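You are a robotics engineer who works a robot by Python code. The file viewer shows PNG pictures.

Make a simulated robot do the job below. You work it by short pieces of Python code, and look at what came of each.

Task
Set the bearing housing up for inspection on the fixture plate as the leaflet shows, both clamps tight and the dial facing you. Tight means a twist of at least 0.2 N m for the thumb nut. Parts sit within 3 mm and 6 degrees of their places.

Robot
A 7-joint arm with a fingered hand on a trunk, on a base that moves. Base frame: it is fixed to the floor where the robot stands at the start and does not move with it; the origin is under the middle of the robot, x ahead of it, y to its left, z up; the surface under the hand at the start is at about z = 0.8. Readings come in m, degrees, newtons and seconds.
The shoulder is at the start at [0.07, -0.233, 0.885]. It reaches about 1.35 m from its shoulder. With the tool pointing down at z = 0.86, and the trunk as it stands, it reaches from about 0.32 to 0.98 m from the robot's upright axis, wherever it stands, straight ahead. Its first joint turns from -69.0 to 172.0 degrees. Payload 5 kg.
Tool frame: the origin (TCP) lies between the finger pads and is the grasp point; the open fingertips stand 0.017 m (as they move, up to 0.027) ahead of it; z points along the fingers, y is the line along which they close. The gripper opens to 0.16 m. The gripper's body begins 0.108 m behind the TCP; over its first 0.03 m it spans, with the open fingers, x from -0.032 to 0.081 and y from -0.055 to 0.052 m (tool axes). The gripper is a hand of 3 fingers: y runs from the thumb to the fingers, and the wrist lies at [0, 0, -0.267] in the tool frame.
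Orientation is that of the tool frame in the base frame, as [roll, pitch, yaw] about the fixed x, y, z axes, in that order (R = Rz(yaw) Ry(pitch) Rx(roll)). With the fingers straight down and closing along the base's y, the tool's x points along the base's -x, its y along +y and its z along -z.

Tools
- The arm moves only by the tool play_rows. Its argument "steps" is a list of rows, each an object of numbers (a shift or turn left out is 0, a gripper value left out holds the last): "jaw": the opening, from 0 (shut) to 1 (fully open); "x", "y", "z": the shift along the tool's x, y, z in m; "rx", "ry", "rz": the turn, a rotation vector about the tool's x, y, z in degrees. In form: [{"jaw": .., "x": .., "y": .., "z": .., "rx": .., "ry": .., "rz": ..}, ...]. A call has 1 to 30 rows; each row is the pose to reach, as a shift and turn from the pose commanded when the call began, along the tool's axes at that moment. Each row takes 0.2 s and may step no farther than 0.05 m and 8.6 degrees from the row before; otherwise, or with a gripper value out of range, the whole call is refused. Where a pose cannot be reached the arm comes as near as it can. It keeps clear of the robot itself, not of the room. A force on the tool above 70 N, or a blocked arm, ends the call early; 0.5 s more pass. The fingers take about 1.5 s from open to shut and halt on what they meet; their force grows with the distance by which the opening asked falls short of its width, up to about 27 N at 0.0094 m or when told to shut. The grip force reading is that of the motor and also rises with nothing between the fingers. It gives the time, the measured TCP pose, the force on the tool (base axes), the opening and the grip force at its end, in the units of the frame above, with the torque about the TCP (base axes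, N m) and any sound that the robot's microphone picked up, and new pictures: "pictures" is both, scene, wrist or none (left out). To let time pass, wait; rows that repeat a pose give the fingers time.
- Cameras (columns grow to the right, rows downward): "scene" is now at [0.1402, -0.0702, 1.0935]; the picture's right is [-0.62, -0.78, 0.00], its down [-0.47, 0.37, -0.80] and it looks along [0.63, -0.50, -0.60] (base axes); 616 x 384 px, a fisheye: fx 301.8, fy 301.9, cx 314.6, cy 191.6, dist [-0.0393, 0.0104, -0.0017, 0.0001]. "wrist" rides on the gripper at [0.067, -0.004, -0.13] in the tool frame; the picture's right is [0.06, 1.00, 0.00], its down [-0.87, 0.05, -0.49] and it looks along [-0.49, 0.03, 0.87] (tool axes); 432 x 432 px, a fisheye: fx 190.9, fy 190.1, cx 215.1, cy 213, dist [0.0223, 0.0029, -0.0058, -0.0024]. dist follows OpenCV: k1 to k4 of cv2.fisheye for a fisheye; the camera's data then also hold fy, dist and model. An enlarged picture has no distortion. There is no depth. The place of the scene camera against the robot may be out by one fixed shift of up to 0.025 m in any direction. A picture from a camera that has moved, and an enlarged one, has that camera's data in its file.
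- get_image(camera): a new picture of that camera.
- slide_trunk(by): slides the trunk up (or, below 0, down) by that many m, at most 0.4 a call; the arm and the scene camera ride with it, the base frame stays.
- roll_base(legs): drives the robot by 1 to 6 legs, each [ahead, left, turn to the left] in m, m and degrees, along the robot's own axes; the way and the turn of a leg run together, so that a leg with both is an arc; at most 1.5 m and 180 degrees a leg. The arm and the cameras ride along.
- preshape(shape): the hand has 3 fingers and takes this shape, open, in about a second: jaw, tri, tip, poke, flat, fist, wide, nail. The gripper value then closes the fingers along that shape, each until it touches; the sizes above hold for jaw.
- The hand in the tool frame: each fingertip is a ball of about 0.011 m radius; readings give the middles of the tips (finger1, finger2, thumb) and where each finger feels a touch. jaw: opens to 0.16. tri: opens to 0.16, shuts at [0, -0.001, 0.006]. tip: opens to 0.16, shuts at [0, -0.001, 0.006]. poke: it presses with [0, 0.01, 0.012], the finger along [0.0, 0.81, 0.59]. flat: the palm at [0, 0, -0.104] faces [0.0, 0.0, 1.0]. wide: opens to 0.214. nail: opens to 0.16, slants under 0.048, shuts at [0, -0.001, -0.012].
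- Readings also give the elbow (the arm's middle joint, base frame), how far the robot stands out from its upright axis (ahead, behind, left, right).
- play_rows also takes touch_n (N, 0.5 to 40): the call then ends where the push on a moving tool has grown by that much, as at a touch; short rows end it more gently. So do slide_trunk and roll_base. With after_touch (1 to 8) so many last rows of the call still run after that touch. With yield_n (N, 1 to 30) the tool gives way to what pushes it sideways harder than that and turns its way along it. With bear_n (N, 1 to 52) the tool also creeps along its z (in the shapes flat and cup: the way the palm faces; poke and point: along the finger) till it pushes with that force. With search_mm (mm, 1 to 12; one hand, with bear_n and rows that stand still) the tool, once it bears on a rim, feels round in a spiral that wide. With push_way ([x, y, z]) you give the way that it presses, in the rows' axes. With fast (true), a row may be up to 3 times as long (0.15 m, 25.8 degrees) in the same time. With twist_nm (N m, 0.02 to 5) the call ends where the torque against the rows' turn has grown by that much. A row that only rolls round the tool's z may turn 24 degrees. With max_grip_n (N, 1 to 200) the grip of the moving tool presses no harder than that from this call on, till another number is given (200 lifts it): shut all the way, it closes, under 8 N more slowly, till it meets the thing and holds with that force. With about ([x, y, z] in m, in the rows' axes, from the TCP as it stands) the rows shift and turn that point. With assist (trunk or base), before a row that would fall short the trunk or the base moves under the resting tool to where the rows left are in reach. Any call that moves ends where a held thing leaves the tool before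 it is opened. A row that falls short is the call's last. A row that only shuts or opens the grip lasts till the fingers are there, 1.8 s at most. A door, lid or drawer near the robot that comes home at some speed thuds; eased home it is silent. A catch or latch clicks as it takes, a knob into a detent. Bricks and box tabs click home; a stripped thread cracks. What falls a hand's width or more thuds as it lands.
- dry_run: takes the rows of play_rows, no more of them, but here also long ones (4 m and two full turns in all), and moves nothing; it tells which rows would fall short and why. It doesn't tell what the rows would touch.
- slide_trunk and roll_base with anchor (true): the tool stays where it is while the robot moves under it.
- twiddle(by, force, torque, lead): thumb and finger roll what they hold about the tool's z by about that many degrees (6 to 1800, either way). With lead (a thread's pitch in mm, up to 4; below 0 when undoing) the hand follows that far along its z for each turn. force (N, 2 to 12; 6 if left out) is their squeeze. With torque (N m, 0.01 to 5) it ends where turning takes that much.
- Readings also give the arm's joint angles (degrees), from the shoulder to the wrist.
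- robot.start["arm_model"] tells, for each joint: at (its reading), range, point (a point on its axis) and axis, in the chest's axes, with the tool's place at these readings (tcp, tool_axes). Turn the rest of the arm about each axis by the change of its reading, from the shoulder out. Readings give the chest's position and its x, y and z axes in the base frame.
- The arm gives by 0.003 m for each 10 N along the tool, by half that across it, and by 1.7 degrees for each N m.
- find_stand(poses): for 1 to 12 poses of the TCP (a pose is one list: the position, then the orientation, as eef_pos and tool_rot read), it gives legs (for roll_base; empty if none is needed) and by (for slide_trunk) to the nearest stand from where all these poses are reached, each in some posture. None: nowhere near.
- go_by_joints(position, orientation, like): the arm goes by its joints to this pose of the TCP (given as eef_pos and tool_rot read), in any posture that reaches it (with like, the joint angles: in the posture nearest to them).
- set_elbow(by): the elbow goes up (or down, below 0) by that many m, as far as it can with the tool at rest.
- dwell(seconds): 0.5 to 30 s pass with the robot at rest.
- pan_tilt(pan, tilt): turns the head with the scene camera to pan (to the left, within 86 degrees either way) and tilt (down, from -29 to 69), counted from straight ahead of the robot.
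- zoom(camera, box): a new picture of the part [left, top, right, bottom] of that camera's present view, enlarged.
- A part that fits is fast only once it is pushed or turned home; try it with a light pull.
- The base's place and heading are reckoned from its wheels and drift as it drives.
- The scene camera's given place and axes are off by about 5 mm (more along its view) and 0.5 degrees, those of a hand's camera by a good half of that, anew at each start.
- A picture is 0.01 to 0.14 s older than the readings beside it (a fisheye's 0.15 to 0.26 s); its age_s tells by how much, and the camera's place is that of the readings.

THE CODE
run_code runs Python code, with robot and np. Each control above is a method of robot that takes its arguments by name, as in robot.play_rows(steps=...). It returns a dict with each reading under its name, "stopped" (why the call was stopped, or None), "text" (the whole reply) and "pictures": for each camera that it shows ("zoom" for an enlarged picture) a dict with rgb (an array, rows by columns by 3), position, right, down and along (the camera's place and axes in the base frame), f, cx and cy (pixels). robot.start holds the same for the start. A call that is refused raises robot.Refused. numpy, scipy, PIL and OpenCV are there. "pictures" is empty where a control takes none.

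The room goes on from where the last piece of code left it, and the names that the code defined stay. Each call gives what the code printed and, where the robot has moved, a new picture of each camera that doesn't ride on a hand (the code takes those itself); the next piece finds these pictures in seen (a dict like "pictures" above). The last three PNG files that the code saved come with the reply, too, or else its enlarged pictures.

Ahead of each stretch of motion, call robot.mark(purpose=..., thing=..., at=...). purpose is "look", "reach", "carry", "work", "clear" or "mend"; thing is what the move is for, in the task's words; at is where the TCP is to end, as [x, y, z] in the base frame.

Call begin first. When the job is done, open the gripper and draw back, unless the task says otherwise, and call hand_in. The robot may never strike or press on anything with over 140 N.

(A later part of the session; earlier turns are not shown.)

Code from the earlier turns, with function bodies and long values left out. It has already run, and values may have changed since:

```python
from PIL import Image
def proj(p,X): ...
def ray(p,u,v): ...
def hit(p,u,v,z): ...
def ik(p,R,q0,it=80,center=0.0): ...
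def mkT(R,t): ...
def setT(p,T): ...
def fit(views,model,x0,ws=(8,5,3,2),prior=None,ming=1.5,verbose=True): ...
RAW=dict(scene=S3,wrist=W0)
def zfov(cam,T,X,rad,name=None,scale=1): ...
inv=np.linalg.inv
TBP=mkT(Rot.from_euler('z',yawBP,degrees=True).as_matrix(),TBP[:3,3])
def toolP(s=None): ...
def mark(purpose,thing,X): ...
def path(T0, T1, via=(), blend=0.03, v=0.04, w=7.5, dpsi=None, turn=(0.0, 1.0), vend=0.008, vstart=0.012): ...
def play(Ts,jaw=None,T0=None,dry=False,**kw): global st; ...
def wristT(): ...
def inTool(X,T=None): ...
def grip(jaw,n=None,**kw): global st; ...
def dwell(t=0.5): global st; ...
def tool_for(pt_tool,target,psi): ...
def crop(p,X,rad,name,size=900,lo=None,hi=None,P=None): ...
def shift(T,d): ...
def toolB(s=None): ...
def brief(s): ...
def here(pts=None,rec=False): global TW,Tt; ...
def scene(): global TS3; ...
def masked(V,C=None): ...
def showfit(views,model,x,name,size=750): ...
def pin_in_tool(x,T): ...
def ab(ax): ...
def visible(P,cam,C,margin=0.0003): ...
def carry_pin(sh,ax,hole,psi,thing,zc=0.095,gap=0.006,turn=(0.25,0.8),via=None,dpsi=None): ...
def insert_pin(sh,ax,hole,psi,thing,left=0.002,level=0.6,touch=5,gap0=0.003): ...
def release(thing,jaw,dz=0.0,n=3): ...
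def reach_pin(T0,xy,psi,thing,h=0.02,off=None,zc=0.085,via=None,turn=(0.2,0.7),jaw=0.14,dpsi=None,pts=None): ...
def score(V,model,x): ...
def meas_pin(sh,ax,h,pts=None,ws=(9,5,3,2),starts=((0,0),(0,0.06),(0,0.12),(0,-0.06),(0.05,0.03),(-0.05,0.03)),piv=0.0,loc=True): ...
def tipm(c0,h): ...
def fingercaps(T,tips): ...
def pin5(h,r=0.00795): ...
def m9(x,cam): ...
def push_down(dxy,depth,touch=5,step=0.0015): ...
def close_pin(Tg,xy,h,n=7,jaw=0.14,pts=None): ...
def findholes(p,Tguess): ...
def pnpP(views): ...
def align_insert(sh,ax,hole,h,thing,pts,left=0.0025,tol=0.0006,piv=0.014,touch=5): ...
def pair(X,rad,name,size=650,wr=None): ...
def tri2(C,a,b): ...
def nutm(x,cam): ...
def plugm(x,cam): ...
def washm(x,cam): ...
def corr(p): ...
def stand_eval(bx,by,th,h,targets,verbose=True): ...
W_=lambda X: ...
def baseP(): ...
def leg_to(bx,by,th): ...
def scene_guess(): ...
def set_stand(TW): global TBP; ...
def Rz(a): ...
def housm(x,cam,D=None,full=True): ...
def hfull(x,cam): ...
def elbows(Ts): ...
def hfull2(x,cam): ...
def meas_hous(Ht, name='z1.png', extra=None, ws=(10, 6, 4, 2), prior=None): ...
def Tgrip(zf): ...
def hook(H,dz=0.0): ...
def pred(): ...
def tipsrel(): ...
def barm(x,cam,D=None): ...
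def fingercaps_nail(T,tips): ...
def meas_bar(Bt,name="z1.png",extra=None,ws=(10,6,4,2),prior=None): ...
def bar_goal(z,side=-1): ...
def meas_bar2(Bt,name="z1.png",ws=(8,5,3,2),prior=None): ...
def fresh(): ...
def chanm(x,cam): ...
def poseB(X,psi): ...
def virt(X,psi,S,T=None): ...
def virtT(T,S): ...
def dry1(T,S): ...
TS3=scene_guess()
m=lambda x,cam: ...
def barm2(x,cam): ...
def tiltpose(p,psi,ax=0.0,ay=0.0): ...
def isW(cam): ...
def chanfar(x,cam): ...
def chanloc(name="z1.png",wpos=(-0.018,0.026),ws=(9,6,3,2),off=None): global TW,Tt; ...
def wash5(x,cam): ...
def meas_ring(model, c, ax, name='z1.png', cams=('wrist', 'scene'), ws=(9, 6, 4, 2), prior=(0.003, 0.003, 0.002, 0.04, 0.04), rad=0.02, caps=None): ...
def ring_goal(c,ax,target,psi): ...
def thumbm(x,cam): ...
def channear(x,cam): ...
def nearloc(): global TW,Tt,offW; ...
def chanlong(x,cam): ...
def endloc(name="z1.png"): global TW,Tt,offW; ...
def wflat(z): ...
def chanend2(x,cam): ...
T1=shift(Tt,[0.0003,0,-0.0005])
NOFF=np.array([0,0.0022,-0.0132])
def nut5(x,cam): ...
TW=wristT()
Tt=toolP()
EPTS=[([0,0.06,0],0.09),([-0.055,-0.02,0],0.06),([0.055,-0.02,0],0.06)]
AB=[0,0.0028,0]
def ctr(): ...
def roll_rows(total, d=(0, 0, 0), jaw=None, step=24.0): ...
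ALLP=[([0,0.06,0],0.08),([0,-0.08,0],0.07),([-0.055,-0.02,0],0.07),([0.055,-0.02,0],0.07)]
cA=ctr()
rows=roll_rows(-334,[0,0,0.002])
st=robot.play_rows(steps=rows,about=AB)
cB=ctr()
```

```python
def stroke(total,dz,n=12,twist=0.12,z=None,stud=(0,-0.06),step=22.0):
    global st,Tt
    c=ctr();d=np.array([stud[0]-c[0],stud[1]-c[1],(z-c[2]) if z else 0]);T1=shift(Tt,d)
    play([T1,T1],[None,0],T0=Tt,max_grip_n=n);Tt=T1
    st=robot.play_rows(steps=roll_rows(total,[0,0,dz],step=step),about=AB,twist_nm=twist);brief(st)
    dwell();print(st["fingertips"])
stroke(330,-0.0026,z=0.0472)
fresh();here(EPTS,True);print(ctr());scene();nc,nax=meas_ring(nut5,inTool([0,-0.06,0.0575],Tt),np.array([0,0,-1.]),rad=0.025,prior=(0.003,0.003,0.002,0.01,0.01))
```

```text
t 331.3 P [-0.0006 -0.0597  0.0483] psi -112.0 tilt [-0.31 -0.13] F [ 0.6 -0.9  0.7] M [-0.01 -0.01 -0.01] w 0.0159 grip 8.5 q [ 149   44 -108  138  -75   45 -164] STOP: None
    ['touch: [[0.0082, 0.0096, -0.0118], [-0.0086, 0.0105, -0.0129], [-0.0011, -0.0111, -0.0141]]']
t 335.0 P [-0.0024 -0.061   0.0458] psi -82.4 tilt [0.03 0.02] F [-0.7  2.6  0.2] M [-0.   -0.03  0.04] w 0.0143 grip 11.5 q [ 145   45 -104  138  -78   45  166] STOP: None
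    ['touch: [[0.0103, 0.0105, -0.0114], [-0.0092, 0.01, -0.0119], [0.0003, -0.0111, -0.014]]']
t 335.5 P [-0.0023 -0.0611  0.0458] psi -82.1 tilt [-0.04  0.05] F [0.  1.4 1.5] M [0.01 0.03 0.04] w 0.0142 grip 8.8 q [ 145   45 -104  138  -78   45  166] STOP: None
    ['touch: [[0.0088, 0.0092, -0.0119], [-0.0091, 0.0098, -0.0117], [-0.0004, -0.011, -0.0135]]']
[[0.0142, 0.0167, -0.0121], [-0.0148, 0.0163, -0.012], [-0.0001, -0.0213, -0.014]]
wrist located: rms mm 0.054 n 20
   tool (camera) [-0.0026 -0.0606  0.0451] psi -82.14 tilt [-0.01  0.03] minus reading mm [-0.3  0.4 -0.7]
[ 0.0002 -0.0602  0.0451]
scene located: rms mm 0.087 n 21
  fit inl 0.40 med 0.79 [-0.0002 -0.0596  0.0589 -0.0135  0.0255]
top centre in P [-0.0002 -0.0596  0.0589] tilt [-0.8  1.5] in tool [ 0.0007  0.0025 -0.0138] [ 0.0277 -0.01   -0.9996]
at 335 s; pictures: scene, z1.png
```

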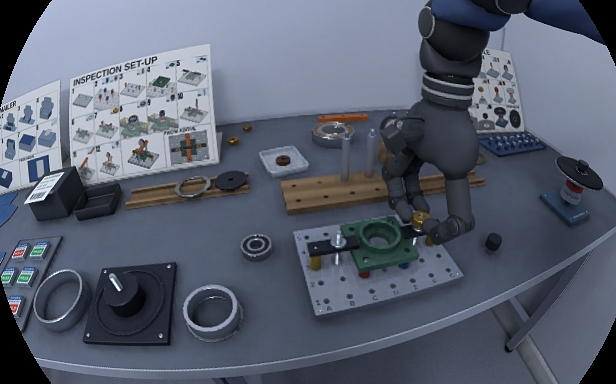

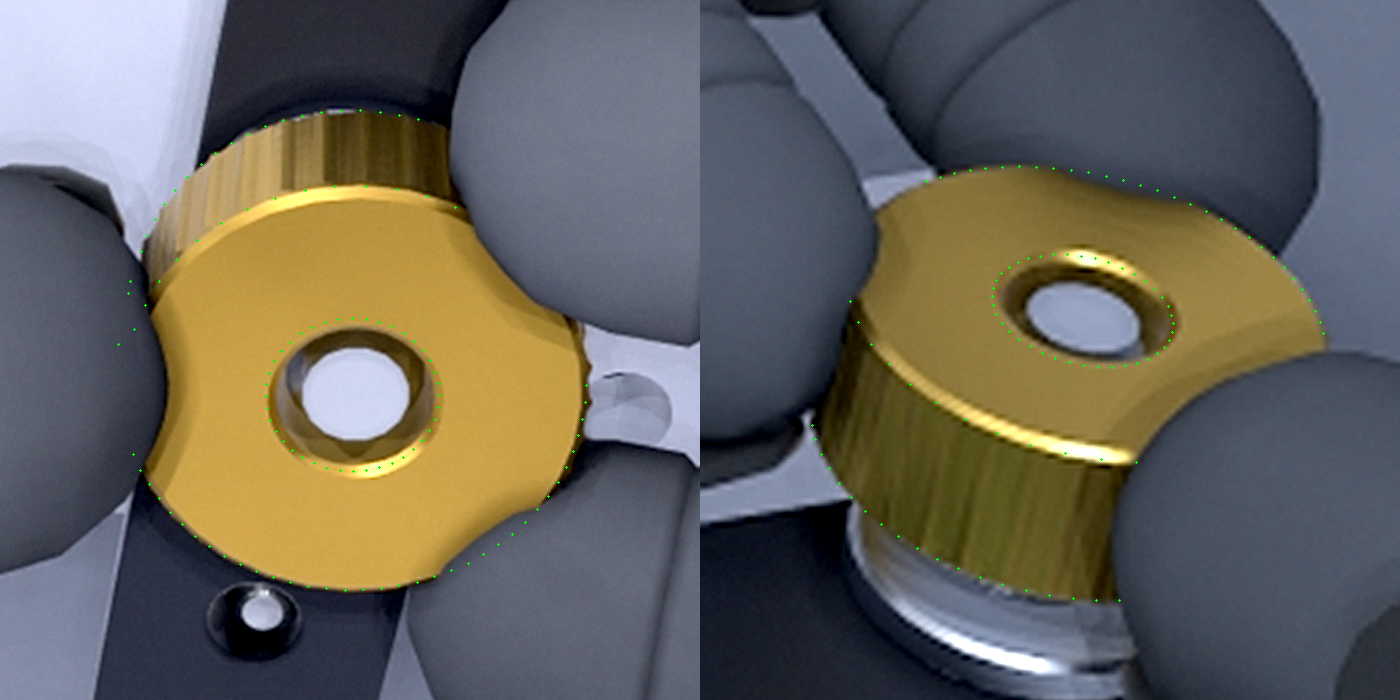

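```python
FPTS=[([0,-0.09,0],0.06),([0.055,-0.04,0],0.06),([0,0.06,0],0.08),([-0.055,0,0],0.07)]
def back(total,z,stud=(0,-0.06),drift=(0,-0.0012,-0.0005),pts=None):
    global st
    c=ctr();d=np.array([stud[0]-c[0],stud[1]-c[1],z-c[2]])-drift
    rows=[dict(jaw=0.16)]+roll_rows(-total,d)
    st=robot.play_rows(steps=rows,about=AB);brief(st);dwell();fresh();here(pts or FPTS,True);print("centre",ctr())
def nutz(z,stud=(0,-0.06),name="z1.png"):
    scene();cP=np.array([*stud,z])
    V=masked([zfov("wrist",TW,cP,0.025),zfov("scene",TS3,cP,0.035)],fingercaps_nail(Tt,st["fingertips"]))
    m=lambda x,cam:nut5([*x,0,0],cam)
    x=fit(V,m,cP,ws=(9,6,4,2),prior=[0.0003,0.0003,0.003]);showfit(V,m,x,name,600);return x
for z in (0.0462,0.0455):
    back(330,z)
    stroke(330,-0.0011,z=z)
    fresh();here(EPTS,True);print(ctr());x=nutz(0.0575)
    if st["stopped"]: break
```

```text
t 340.2 P [-0.0009 -0.0571  0.0469] psi -111.7 tilt [-0.41  0.13] F [ 0.3  1.2 -0.3] M [-0.02  0.03 -0.01] w 0.0257 grip 0.1 q [ 149   44 -108  138  -74   45 -164] STOP: None
t 340.7 P [-0.0012 -0.0564  0.0458] psi -112.0 tilt [-0.39  0.06] F [-0.1  0.   0.1] M [0.   0.01 0.  ] w 0.0257 grip 0.1 q [ 149   44 -108  138  -74   45 -164] STOP: None
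wrist located: rms mm 0.068 n 23
   tool (camera) [-0.0029 -0.057   0.0462] psi -111.96 tilt [-0.36  0.01] minus reading mm [-1.7 -0.6  0.4]
centre [-0.0003 -0.0581  0.0462]
t 342.2 P [ 0.0003 -0.0595  0.0455] psi -112.0 tilt [-0.38  0.1 ] F [-0.1 -0.7  0. ] M [ 0.02 -0.04  0.03] w 0.0157 grip 8.3 q [ 149   44 -108  138  -75   45 -164] STOP: None
    ['touch: [[0.0092, 0.0114, -0.0121], [-0.0095, 0.0107, -0.0119], [-0.0006, -0.0117, -0.0136]]']
t 345.9 P [-0.0002 -0.0604  0.0453] psi -82.2 tilt [-0.12 -0.1 ] F [-2.   0.8 -0.2] M [-0.03 -0.01  0.04] w 0.0144 grip 12.0 q [ 146   45 -104  138  -78   45  166] STOP: None
    ['touch: [[0.0087, 0.0104, -0.0116], [-0.0086, 0.0118, -0.0122], [-0.0003, -0.0106, -0.0145]]']
t 346.5 P [-0.0021 -0.0599  0.0463] psi -82.0 tilt [-0.14 -0.06] F [-1.7  1.1  0.3] M [ 0.01 -0.04  0.  ] w 0.0144 grip 11.8 q [ 146   45 -104  138  -78   45  166] STOP: None
    ['touch: [[0.009, 0.0108, -0.0123], [-0.0091, 0.0109, -0.0117], [0.0, -0.0109, -0.014]]']
[[0.015, 0.0169, -0.0116], [-0.015, 0.0157, -0.0115], [-0.0004, -0.0201, -0.0136]]
wrist located: rms mm 0.057 n 20
   tool (camera) [-0.003  -0.0608  0.0449] psi -82.15 tilt [-0.07 -0.01] minus reading mm [-0.9 -0.9 -1.4]
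[-0.0002 -0.0604  0.0449]
scene located: rms mm 0.042 n 21
  fit inl 0.43 med 0.79 [-0.0001 -0.0598  0.0579]
t 351.2 P [-0.0005 -0.0574  0.0469] psi -111.6 tilt [-0.27  0.08] F [ 0.5  1.1 -0.3] M [-0.03 -0.01 -0.01] w 0.0255 grip 0.1 q [ 149   44 -108  138  -74   45 -164] STOP: None
t 351.7 P [-0.0017 -0.0569  0.0472] psi -111.9 tilt [-0.4  -0.02] F [-0.1  0.1  0.4] M [ 0.01  0.03 -0.03] w 0.0255 grip 0.0 q [ 149   44 -108  138  -74   45 -164] STOP: None
wrist located: rms mm 0.063 n 20
   tool (camera) [-0.0027 -0.0571  0.0465] psi -111.90 tilt [-0.26  0.05] minus reading mm [-1.  -0.3 -0.8]
centre [-0.0001 -0.0582  0.0465]
t 353.1 P [-0.0013 -0.0587  0.0461] psi -111.9 tilt [-0.25  0.04] F [-1.4 -0.1 -0.2] M [ 0.01 -0.03  0.  ] w 0.0159 grip 8.9 q [ 149   44 -108  138  -75   45 -164] STOP: None
    ['touch: [[0.0091, 0.0106, -0.0099], [-0.0089, 0.0115, -0.0122], [-0.0009, -0.0111, -0.0134]]']
t 356.8 P [-0.0005 -0.0616  0.0468] psi -82.1 tilt [-0.04 -0.2 ] F [-4.4  2.2  0.7] M [-0.1  -0.02  0.01] w 0.0152 grip 11.7 q [ 145   44 -104  138  -78   45  166] STOP: None
    ['touch: [[0.0089, 0.0112, -0.0104], [-0.009, 0.0106, -0.0122], [-0.0006, -0.0106, -0.0142]]']
t 357.3 P [-0.001  -0.0609  0.0455] psi -82.2 tilt [-0.17 -0.17] F [-5.1  1.9  0.5] M [-0.03 -0.06  0.03] w 0.0152 grip 11.9 q [ 145   44 -104  138  -78   45  166] STOP: None
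    ['touch: [[0.0086, 0.0109, -0.011], [-0.0088, 0.0092, -0.0126], [0.0002, -0.0114, -0.014]]']
[[0.0145, 0.0166, -0.0111], [-0.015, 0.017, -0.0117], [0.0, -0.0204, -0.0144]]
wrist located: rms mm 0.087 n 21
   tool (camera) [-0.003  -0.061   0.0444] psi -82.22 tilt [-0.12 -0.2 ] minus reading mm [-2.  -0.2 -1.2]
[-0.0002 -0.0606  0.0444]
scene located: rms mm 0.042 n 21
  fit inl 0.44 med 0.68 [-0.0001 -0.0598  0.0568]
at 357 s; pictures: scene, z1.png
```

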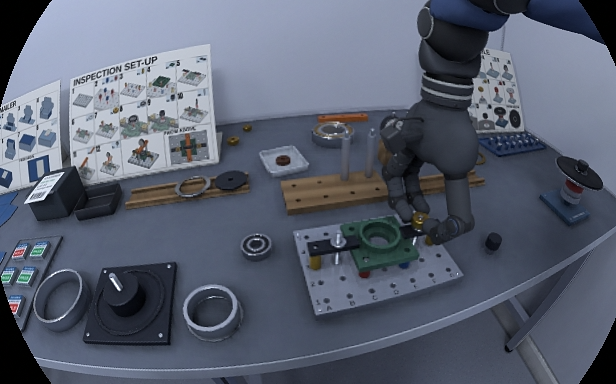

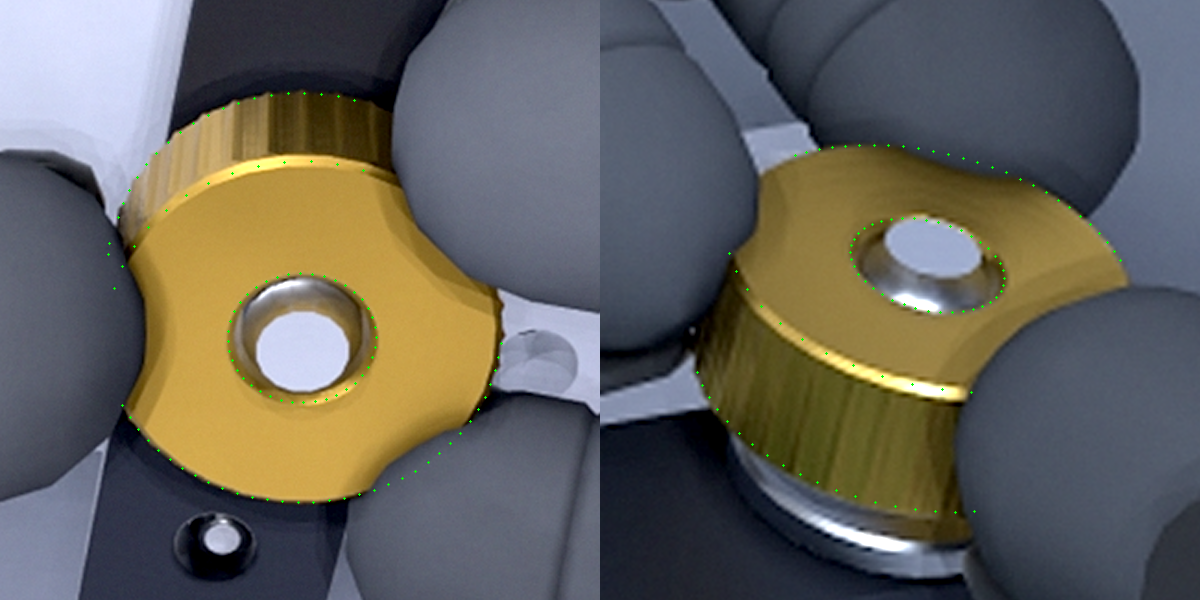

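```python
back(330,0.0448,drift=(0,0.0006,0.0005))
stroke(330,-0.0006,z=0.0447,twist=0.10,step=16.5)
fresh();here(ALLP,True);print(ctr());x=nutz(0.056)
```

```text
t 362.8 P [-0.0017 -0.0594  0.0461] psi -111.9 tilt [-0.27 -0.06] F [0.9 0.9 0.8] M [0.02 0.01 0.  ] w 0.0247 grip 0.0 q [ 152   43 -112  138  -72   45 -164] STOP: None
t 363.3 P [-0.0006 -0.0597  0.0449] psi -112.2 tilt [-0.32 -0.03] F [0.4 0.4 0.2] M [ 0.02 -0.02  0.01] w 0.0247 grip 0.1 q [ 152   43 -112  138  -72   45 -164] STOP: None
wrist located: rms mm 0.090 n 24
   tool (camera) [-0.0023 -0.0591  0.0448] psi -112.22 tilt [-0.21 -0.07] minus reading mm [-1.8  0.7 -0.1]
centre [ 0.0003 -0.0601  0.0448]
t 364.8 P [-0.0007 -0.0596  0.0445] psi -112.2 tilt [-0.29 -0.04] F [-1.   0.2 -0.4] M [0.02 0.   0.01] w 0.0165 grip 9.0 q [ 152   43 -112  138  -72   45 -164] STOP: None
    ['touch: [[0.0082, 0.0113, -0.0117], [-0.009, 0.0114, -0.0123], [0.0002, -0.0118, -0.0144]]']
t 369.6 P [-0.001  -0.061   0.0433] psi -80.6 tilt [-0.02  0.03] F [-0.4  0.3  0.2] M [ 0.01 -0.07  0.15] w 0.0137 grip 12.1 q [ 148   44 -107  138  -75   45  165] STOP: stopped in row 20: the torque grew by the amount asked; the commanded pose is now the measured one
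    ['touch: [[0.0097, 0.0091, -0.0118], [-0.0095, 0.0112, -0.0118], [0.0001, -0.012, -0.0133]]']
t 370.1 P [-0.001  -0.061   0.0434] psi -80.6 tilt [-0.05  0.06] F [-1.3  0.6  0.6] M [-0.03 -0.05  0.13] w 0.0137 grip 12.0 q [ 148   44 -107  138  -75   45  165] STOP: None
    ['touch: [[0.0093, 0.0094, -0.0118], [-0.0098, 0.0111, -0.0119], [-0.0002, -0.0114, -0.0136]]']
[[0.0145, 0.0158, -0.0128], [-0.015, 0.0169, -0.012], [-0.0001, -0.0208, -0.0131]]
wrist located: rms mm 0.075 n 22
   tool (camera) [-0.0027 -0.0598  0.043 ] psi -80.60 tilt [-0.03  0.04] minus reading mm [-1.7  1.1 -0.3]
[ 0.0001 -0.0594  0.043 ]
scene located: rms mm 0.088 n 21
  fit inl 0.46 med 0.65 [-0.0001 -0.0598  0.0558]
at 370 s; pictures: scene, z1.png
```

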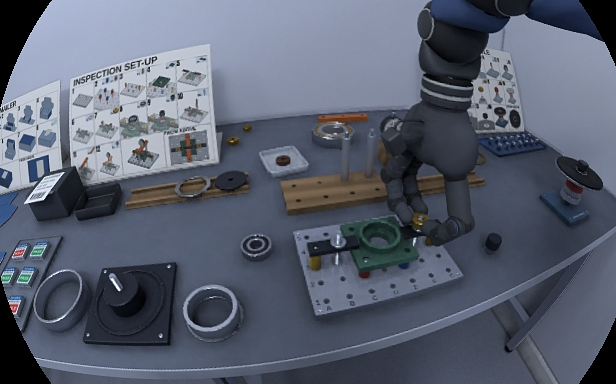

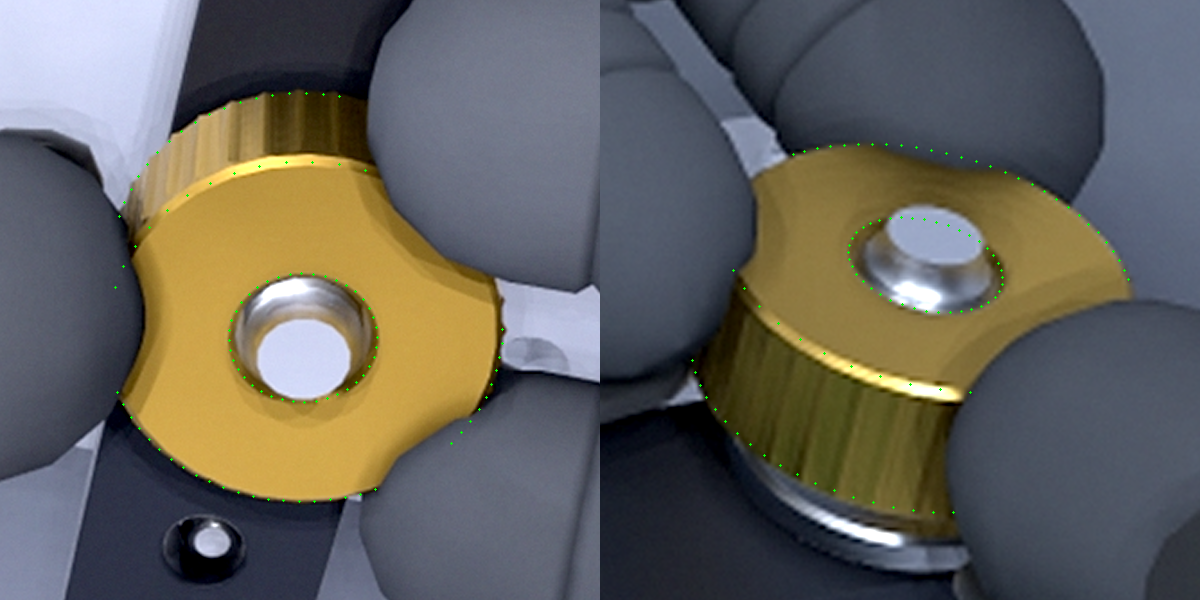

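```python
c=ctr();d=np.array([0-c[0],-0.06-c[1],0.0455-c[2]])
rows=[dict(jaw=0.16)]+roll_rows(-205,d)
for r in rows[1:]: r["z"]=-0.0022
st=robot.play_rows(steps=rows,about=AB);brief(st);dwell();fresh();here(ALLP,True);print("centre",ctr())
c=ctr();T1=shift(Tt,[0-c[0],-0.06-c[1],0.0410-c[2]])
play([T1,T1],[None,0],T0=Tt,max_grip_n=25);Tt=T1;dwell();print(st["fingertips"])
```

```text
Traceback (most recent call last):
  File "code188", line 4, in <module>
    st=robot.play_rows(steps=rows,about=AB);brief(st);dwell();fresh();here(ALLP,True);print("centre",ctr())
Refused: row 2 steps farther than a row can; nothing moved
at 370 s; pictures: scene
```

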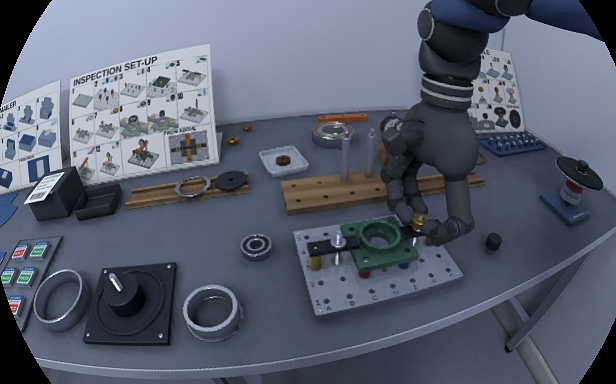

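```python
c=ctr();d=np.array([0-c[0],-0.06-c[1],0])
rows=[dict(jaw=0.16),dict(z=-0.0022,rz=-7)]+roll_rows(-198,d)
for r in rows[2:]: r["z"]=-0.0022;r["rz"]-=7
st=robot.play_rows(steps=rows,about=AB);brief(st);dwell();fresh();here(ALLP,True);print("centre",ctr())
c=ctr();T1=shift(Tt,[0-c[0],-0.06-c[1],0.0412-c[2]])
play([T1,T1],[None,0],T0=Tt,max_grip_n=25);Tt=T1;dwell();print(st["fingertips"])
```

```text
t 373.7 P [ 0.0038 -0.0576  0.0453] psi 124.3 tilt [-0.14  0.23] F [-0.1  0.7  0.5] M [-0.01  0.03 -0.01] w 0.0252 grip 0.0 q [ 153   42 -114  138  -70   45  -40] STOP: None
t 374.2 P [ 0.0038 -0.0568  0.0451] psi 124.2 tilt [0.31 0.2 ] F [ 0.2  0.2 -0.1] M [ 0.03 -0.02  0.  ] w 0.0252 grip 0.1 q [ 153   42 -114  138  -70   45  -40] STOP: None
wrist located: rms mm 0.023 n 14
   tool (camera) [ 0.0042 -0.0574  0.0446] psi 124.27 tilt [0.2 0.2] minus reading mm [ 0.4 -0.6 -0.6]
centre [ 0.0019 -0.059   0.0446]
t 375.6 P [ 0.0016 -0.0576  0.0421] psi 124.1 tilt [0.16 0.14] F [ 2.6  0.8 -0.4] M [-0.02  0.01 -0.01] w 0.0146 grip 25.2 q [ 152   43 -114  138  -70   44  -40] STOP: None
    ['touch: [[0.009, 0.0112, -0.0116], [-0.0092, 0.0107, -0.0126], [0.0, -0.0114, -0.0139]]']
t 376.2 P [ 0.0016 -0.0576  0.0423] psi 124.1 tilt [0.18 0.16] F [1.9 1.2 0.5] M [-0.02 -0.   -0.03] w 0.0142 grip 25.1 q [ 153   43 -114  138  -70   44  -40] STOP: None
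    ['touch: [[0.0087, 0.0107, -0.0112], [-0.009, 0.0117, -0.0114], [-0.0008, -0.0113, -0.0139]]']
[[0.0155, 0.0157, -0.0118], [-0.0156, 0.0157, -0.0119], [-0.0002, -0.0197, -0.0139]]
at 376 s; pictures: scene, 2286_zoom.png, 2287_zoom.png, 2288_zoom.png
```

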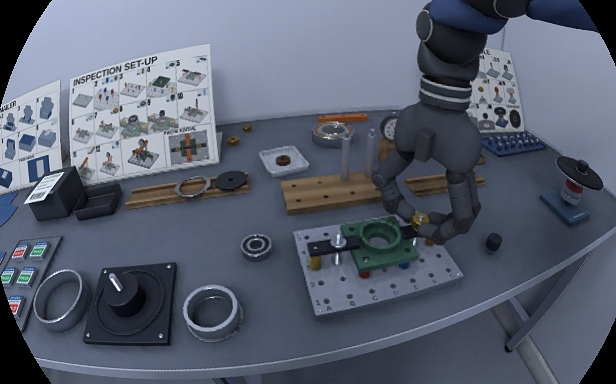

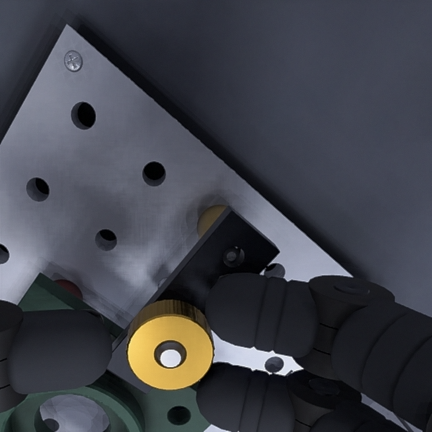

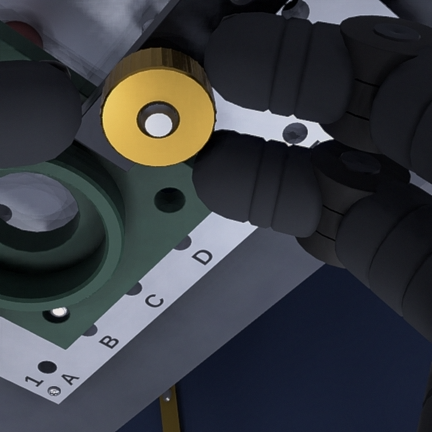

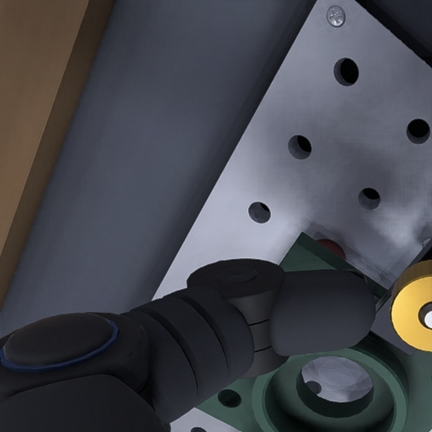

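```python
st=robot.play_rows(steps=[dict(rz=3.0*k) for k in range(1,23)],about=AB,twist_nm=0.30);brief(st)
def tq():
    M=TBP[:3,:3].T@np.array(st["wrist_torque"]);F=TBP[:3,:3].T@np.array(st.get("mean force",st["ft_force"]));r=toolP()[:3,:3]@np.array(AB)
    print("torque about the stud %.3f"%(M[2]-np.cross(r,F)[2]))
tq();dwell();tq();print(st["fingertips"])
fresh();here(ALLP,True);x=nutz(0.0557)
```

```text
t 381.8 P [ 0.0041 -0.0637  0.0414] psi 78.7 tilt [-0.22  0.47] F [-1.1 -3.1 -0.1] M [ 0.03 -0.02  0.21] w 0.0126 grip 24.9 q [ 152   43 -114  138  -71   45    5] STOP: stopped in row 16: the torque grew by the amount asked; the commanded pose is now the measured one
    ['touch: [[0.0092, 0.0076, -0.0127], [-0.0106, 0.0119, -0.012], [-0.0014, -0.0102, -0.0143]]']
torque about the stud 0.201
t 382.3 P [ 0.0041 -0.0637  0.0414] psi 78.7 tilt [-0.22  0.45] F [-0.3 -3.4 -0.2] M [0.04 0.04 0.2 ] w 0.0126 grip 25.2 q [ 152   43 -114  138  -71   45    5] STOP: None
    ['touch: [[0.009, 0.0084, -0.0125], [-0.0115, 0.0119, -0.012], [-0.0008, -0.0104, -0.0139]]']
torque about the stud 0.190
[[0.0151, 0.0125, -0.0124], [-0.0148, 0.0186, -0.0119], [-0.0006, -0.0185, -0.0144]]
wrist located: rms mm 0.022 n 23
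   tool (camera) [ 0.0031 -0.063   0.0412] psi 78.75 tilt [-0.16  0.5 ] minus reading mm [-1.   0.7 -0.2]
scene located: rms mm 0.080 n 21
  fit inl 0.30 med 0.81 [ 0.0001 -0.0601  0.0554]
at 382 s; pictures: scene, z1.png
```

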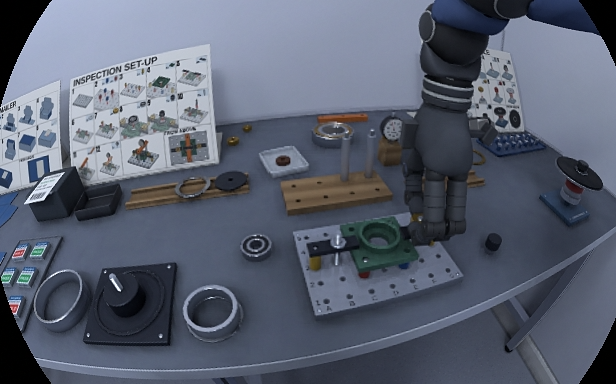

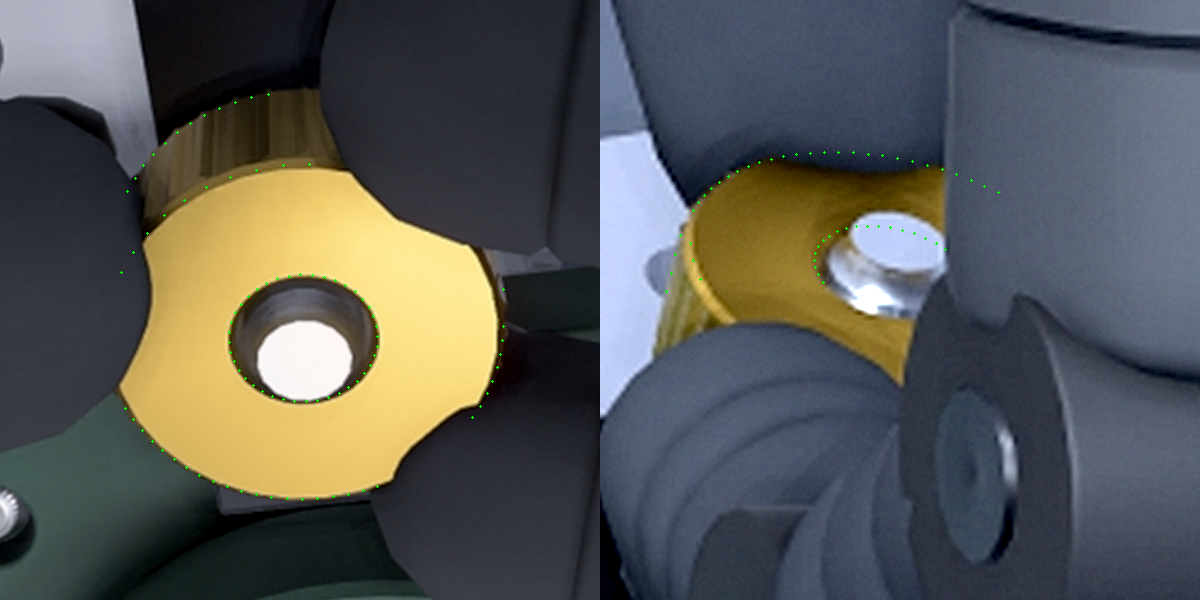

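```python
r=robot.get_image(camera="wrist");print([k for k in r.keys()])
dt=Tt[:3,:3].T@np.array([-0.0002,-0.0007,0])
st=robot.play_rows(steps=[dict(rz=2.5*k,x=round(dt[0]*min(k/4,1),5),y=round(dt[1]*min(k/4,1),5)) for k in range(1,10)],about=AB,twist_nm=0.16,max_grip_n=27);brief(st)
tq()
for i in range(2): dwell();tq()
print(st["fingertips"])
```

```text
['stopped', 'text', 'taken', 'pictures']
t 384.9 P [ 0.0029 -0.0644  0.0423] psi 56.3 tilt [-0.26 -0.02] F [-4.6 -4.6  0.6] M [ 0.13 -0.06  0.32] w 0.0115 grip 26.7 q [ 152   43 -114  138  -71   44   27] STOP: None
    ['touch: [[0.0081, 0.0073, -0.0127], [-0.0122, 0.014, -0.0118], [-0.0015, -0.01, -0.0145]]']
torque about the stud 0.302
t 385.4 P [ 0.003  -0.0643  0.0422] psi 56.4 tilt [-0.25  0.  ] F [-5.  -5.1  0.7] M [ 0.1  -0.06  0.3 ] w 0.0114 grip 27.0 q [ 152   43 -114  138  -71   44   27] STOP: None
    ['touch: [[0.0081, 0.0075, -0.014], [-0.0118, 0.0135, -0.0118], [-0.0014, -0.0086, -0.014]]']
torque about the stud 0.280
t 385.9 P [ 0.0031 -0.0645  0.0422] psi 56.4 tilt [-0.27 -0.02] F [-4.3 -5.5  0.6] M [ 0.08 -0.02  0.28] w 0.0113 grip 26.5 q [ 152   43 -114  138  -71   44   27] STOP: None
    ['touch: [[0.0084, 0.0072, -0.0131], [-0.0119, 0.0136, -0.0115], [-0.0012, -0.0084, -0.0142]]']
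torque about the stud 0.261
[[0.0149, 0.0102, -0.0133], [-0.015, 0.0205, -0.0121], [0.0003, -0.0183, -0.0142]]
at 386 s; pictures: scene
```

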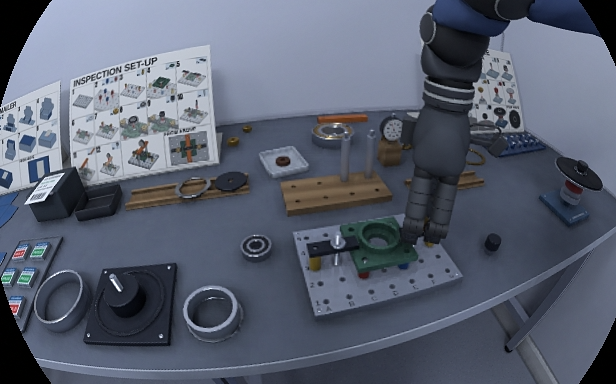

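```python
fresh();scene()
V=zfov("scene",TS3,[0.5,0.22,0.04],0.2);Cl=crop(V,[0.5,0.22,0.04],0.19,"z1.png",1000)
```

```text
scene located: rms mm 0.064 n 20
at 386 s; pictures: z1.png
```

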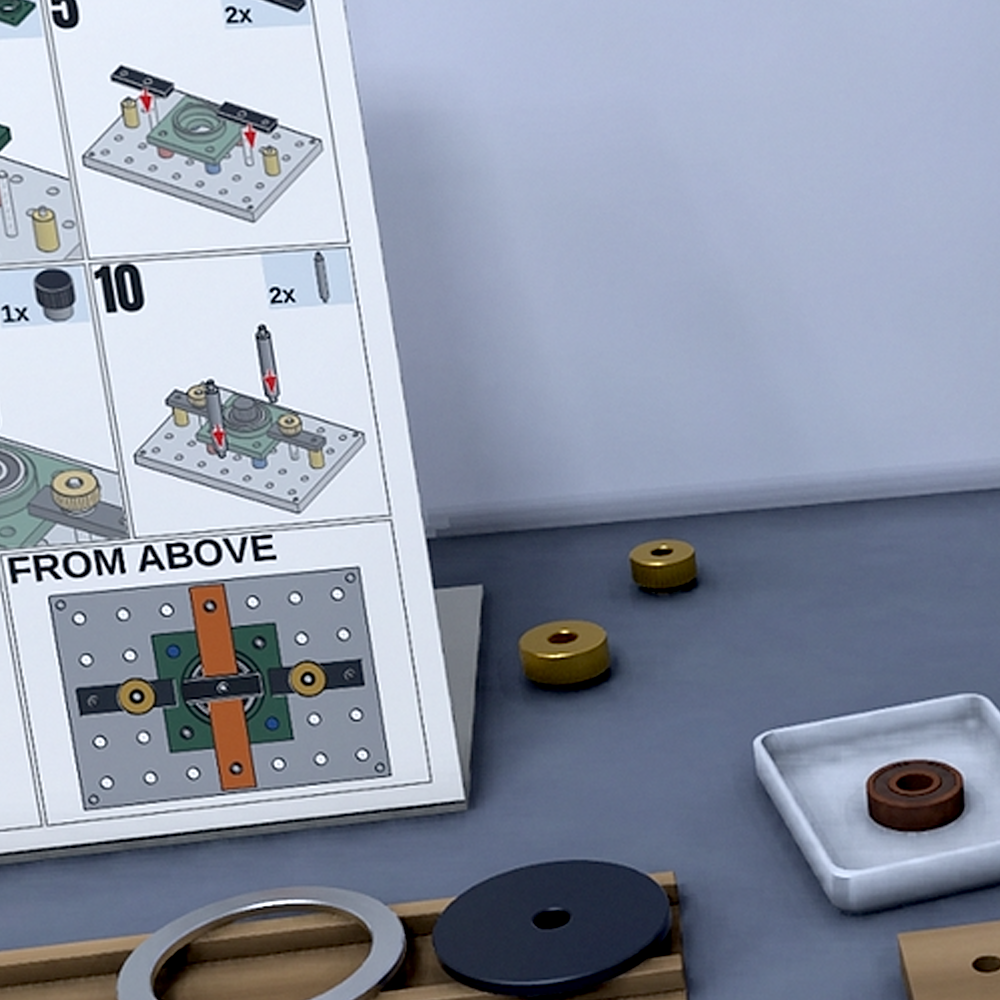

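```python
a=hit(Cl,468,808,-0.0138);b=hit(Cl,483,586,-0.012);print(a,b,hit(Cl,800,507,-0.0138),hit(Cl,662,550,0.001),hit(Cl,563,637,0.004))
dirv=(b-a)[:2];n=np.array([-dirv[1],dirv[0],0]);n/=np.linalg.norm(n)
for u,v in [(432,560),(375,190),(346,5)]:
    d=ray(Cl,u,v);t=((a-Cl["position"])@n)/(d@n);print(Cl["position"]+t*d)
q=setT(RAW["scene"],TS3);d=ray(q,211,42);t=((a-q["position"])@n)/(d@n);print("top corner",q["position"]+t*d)
```

```text
[ 0.359   0.2367 -0.0138] [ 0.5483  0.2379 -0.012 ] [ 0.6109  0.1022 -0.0138] [0.5366 0.164  0.001 ] [0.4517 0.2028 0.004 ]
[0.4044 0.237  0.0564]
[0.462  0.2374 0.1619]
[0.4886 0.2375 0.2133]
top corner [0.5291 0.2378 0.2559]
at 386 s; pictures: none, as the robot has not moved
```

```python
print(robot.start["arm_model"])
q=setT(RAW["scene"],TS3);Wc=(Tt@[0,0,-0.267,1])[:3];print(Wc,proj(q,Wc),np.linalg.norm(Wc-TS3[:3,3]))
im=Image.fromarray(RAW["scene"]["rgb"]).crop((380,0,616,160)).resize((1180,800),Image.LANCZOS);im=Image.fromarray((255*(np.array(im)/255.)**0.6).astype(np.uint8));im.save("z1.png")
import os,glob;print(sorted(glob.glob("*.png"))[:10],len(glob.glob("*.png")));print([f for f in glob.glob("*.png") if "scene" in f][-12:])
```

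```text
{'at': [158.34, 1.17, -135.35, 76.71, -83.73, 73.93, 48.85], 'range': [[-66.0, 170.0], [-23.0, 147.0], [-147.0, 147.0], [2.0, 144.0], [-84.0, 84.0], [-115.0, 115.0], [-172.0, 172.0]], 'point': [[0.0669, -0.1438, 0.001], [0.0669, -0.2318, 0.0011], [0.1285, -0.2349, 0.1579], [0.2975, -0.2159, 0.5144], [0.6163, 0.0654, 0.539], [0.6846, 0.0057, 0.5134], [0.6849, 0.0056, 0.4584]], 'axis': [[0.0, -1.0, 0.0016], [0.9307, -0.0006, -0.3658], [0.3658, -0.0189, 0.9305], [-0.6487, 0.7117, 0.2694], [0.2026, -0.1798, 0.9626], [0.6583, 0.7528, 0.002], [0.0059, -0.0025, -1.0]], 'slides': [False, False, False, False, False, False, False], 'tcp': [0.6862, 0.005, 0.2467], 'tool_axes': [[-1.0, 0.0003, -0.0059], [0.0003, 1.0, -0.0025], [0.0059, -0.0025, -1.0]]}
[ 0.0039 -0.0653  0.3082] [[454.1682  30.2815]] 0.34643637156173784
['f_b1.png', 'f_p1.png', 'f_red.png', 'f_y1.png', 'f_yel.png', 'w.png', 'z1.png', 'z2.png', 'z3.png', 'z3_1.png'] 12
[]
at 386 s; pictures: z1.png
```

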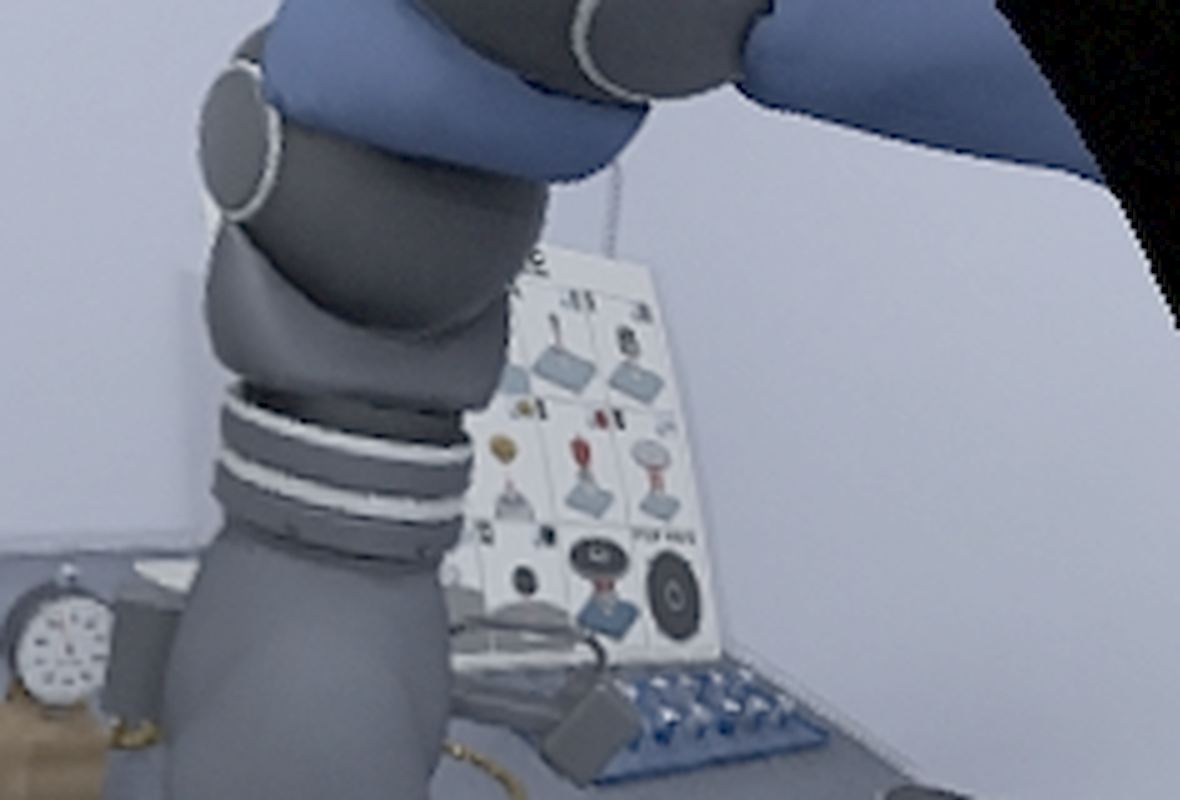

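```python
def armpts(Ts):
    q=np.array(st["joint angles"],float);Cc=mkT(np.array(st["chest axes"]).T,st["chest position"]);out=[]
    for T in Ts:
        A=inv(Cc)@TBP@T;q,e,pts=ik(A[:3,3],A[:3,:3],q,it=30);out.append((np.array([(inv(TBP)@Cc@np.r_[p,1])[:3] for p in pts]),e,q.copy()))
    return out
LF=np.array([[0.359+(0.529-0.359)*s,y,-0.0138+0.27*s] for s in np.linspace(0,1,40) for y in np.linspace(0.237,0.5,30)])
N2=np.array([0.5362,0.1642,0.001])
for psi in (0,-15,20):
    Tg=tool_for(NOFF,N2,psi);T0=toolP();p0=T0[:3,3]
    Ts=path(T0,Tg,via=[[p0[0],p0[1],0.10],[0.10,0.06,0.11],[0.45,0.09,0.07],[N2[0],N2[1]-0.003,0.035]],blend=0.05,v=0.04,turn=(0.1,0.6))
    A=armpts(Ts);print(psi,len(Ts))
    for (P,e,q),T in list(zip(A,Ts))[-9::2]:
        dm=[np.linalg.norm(LF-p,axis=1).min() for p in (P[4],P[5],P[6],(P[3]+3*P[4])/4)]
        print("  ",T[:3,3].round(3),"J5",P[4].round(3),"err %.3f"%e,np.round(dm,3),q.round())
```

```text
0 20
   [0.345 0.081 0.082] J5 [0.286 0.114 0.414] err 0.000 [0.315 0.258 0.235 0.41 ] [ 136.   11. -120.   87.  -75.   46.   60.]
   [0.423 0.089 0.072] J5 [0.367 0.133 0.4  ] err 0.000 [0.241 0.2   0.181 0.336] [ 133.    4. -125.   73.  -75.   50.   52.]
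   [0.491 0.124 0.053] J5 [0.436 0.179 0.373] err 0.000 [0.16  0.135 0.119 0.249] [ 128.   -6. -132.   57.  -75.   56.   46.]
   [0.535 0.16  0.02 ] J5 [0.479 0.222 0.33 ] err 0.000 [0.09  0.083 0.079 0.176] [ 123.  -14. -140.   44.  -75.   63.   42.]
   [ 0.536  0.162 -0.012] J5 [0.48  0.219 0.305] err 0.000 [0.071 0.075 0.083 0.165] [ 121.  -13. -136.   46.  -74.   58.   44.]
-15 22
   [0.357 0.082 0.081] J5 [0.299 0.117 0.413] err 0.000 [0.303 0.249 0.226 0.399] [ 135.   10. -120.   85.  -76.   46.   74.]
   [0.432 0.092 0.071] J5 [0.377 0.137 0.399] err 0.000 [0.232 0.193 0.174 0.326] [ 132.    3. -125.   71.  -76.   49.   66.]
   [0.496 0.128 0.051] J5 [0.441 0.184 0.371] err 0.000 [0.154 0.13  0.114 0.241] [ 127.   -7. -132.   55.  -77.   56.   59.]
   [0.535 0.161 0.018] J5 [0.481 0.224 0.329] err 0.000 [0.089 0.082 0.079 0.173] [ 123.  -14. -139.   43.  -76.   62.   56.]
   [ 0.536  0.162 -0.012] J5 [0.481 0.22  0.306] err 0.000 [0.071 0.075 0.083 0.164] [ 121.  -12. -135.   46.  -75.   57.   58.]
20 20
   [0.346 0.081 0.082] J5 [0.286 0.114 0.413] err 0.000 [0.315 0.257 0.234 0.411] [ 137.   11. -121.   87.  -73.   47.   41.]
   [0.424 0.089 0.072] J5 [0.366 0.133 0.399] err 0.000 [0.24  0.199 0.18  0.337] [ 133.    3. -127.   73.  -73.   51.   33.]
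   [0.492 0.124 0.053] J5 [0.434 0.179 0.371] err 0.000 [0.16  0.134 0.118 0.25 ] [ 129.   -6. -133.   57.  -74.   57.   27.]
   [0.535 0.16  0.02 ] J5 [0.477 0.221 0.329] err 0.000 [0.091 0.083 0.079 0.178] [ 124.  -14. -141.   45.  -73.   63.   24.]
   [ 0.537  0.162 -0.012] J5 [0.479 0.218 0.303] err 0.000 [0.071 0.075 0.083 0.166] [ 122.  -13. -137.   47.  -72.   59.   26.]
at 386 s; pictures: none, as the robot has not moved
```

```python
here(ALLP)
mark("clear","thumb nut",Tt[:3,3]+[0,0,0.06])
T1=shift(Tt,[0,0,0.005]);play([Tt,T1],[0.135,0.205],T0=Tt)
Tg=tool_for(NOFF,N2,10);Th=shift(Tg,[0,0,0.026]);p0=T1[:3,3]
mark("reach","thumb nut",Tg[:3,3])
Ts=path(T1,Th,via=[[p0[0],p0[1],0.105],[0.10,0.075,0.125],[0.30,0.095,0.115],[0.47,0.11,0.065],[Th[0,3],Th[1,3]-0.004,0.04]],blend=0.05,v=0.04,vstart=0.007,vend=0.004,turn=(0.1,0.6))
play(Ts,T0=T1,dry=True)
```

```text
wrist located: rms mm 0.023 n 12
   tool (camera) [ 0.0013 -0.0659  0.0408] psi 56.28 tilt [-0.21  0.16] minus reading mm [-1.8 -1.5 -1.4]
t 388.4 P [ 0.0032 -0.0642  0.0472] psi 55.7 tilt [0.11 0.18] F [-0.2 -0.4  0.1] M [ 0.02  0.   -0.01] w 0.0311 grip 0.0 q [ 152   44 -113  138  -72   45   27] STOP: None
21 every row is in reach
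fingertips at the last pose, as now bent (base frame): [[1.052, -0.126, 0.839], [1.079, -0.138, 0.839], [1.041, -0.182, 0.841]]
at 388 s; pictures: scene, 2350_zoom.png, 2351_zoom.png, 2352_zoom.png
```

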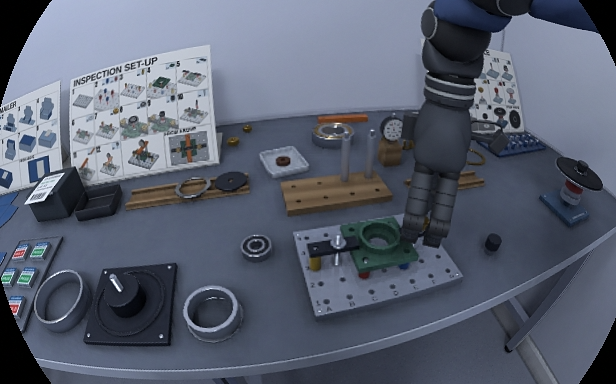

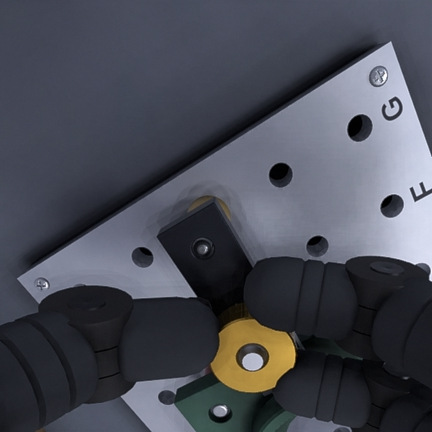

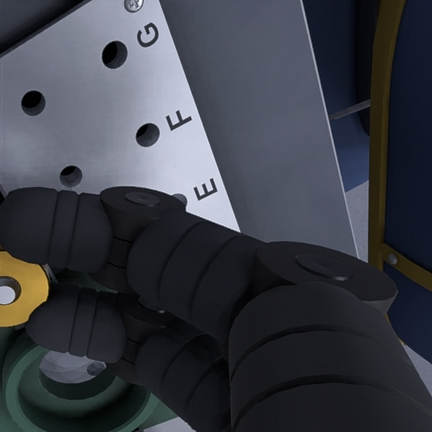

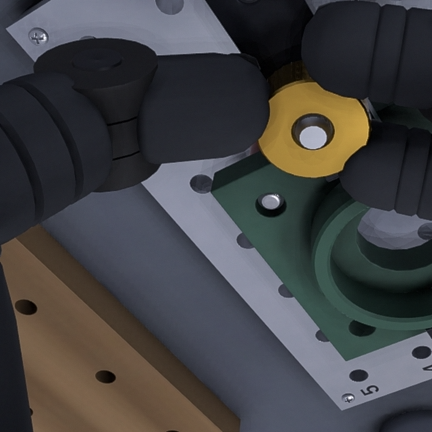

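```python
play(Ts,T0=T1);dwell();print(st["fingertips"])
fresh();scene();TW=wristT();Tt=toolP()
V,C=pair(N2-[0,0,0.005],0.035,"z1.png",700)
Vs=zfov("scene",TS3,[0.5,0.2,0.22],0.16);crop(Vs,[0.5,0.2,0.22],0.16,"z2.png",900);
xw=fit([V[1]],lambda x,cam:nut5([*x,0,0],cam),N2,ws=(30,18,10,5,2),prior=[0.003,0.003,0.002])
showfit([V[1]],lambda x,cam:nut5([*x,0,0],cam),xw,"z3.png",500);print(inTool(xw,Tt))
```

```text
t 392.9 P [0.54   0.1587 0.0158] psi 9.5 tilt [ 0.02 -0.26] F [-0.  -0.5 -0.1] M [0.   0.01 0.  ] w 0.0314 grip 0.1 q [ 125  -14 -141   47  -69   64   38] STOP: None
t 393.4 P [0.5403 0.1584 0.0162] psi 9.5 tilt [ 0.12 -0.23] F [-0.1  0.2 -0. ] M [-0.02  0.02  0.02] w 0.0314 grip 0.1 q [ 125  -14 -141   48  -69   63   38] STOP: None
[[0.0149, 0.0263, -0.0116], [-0.0152, 0.0271, -0.0125], [-0.0007, -0.0294, -0.0135]]
scene located: rms mm 0.078 n 21
  fit inl 0.68 med 0.47 [0.5356 0.1657 0.0026]
[0.0035 0.008  0.0135]
at 393 s; pictures: scene, z1.png, z2.png, z3.png
```

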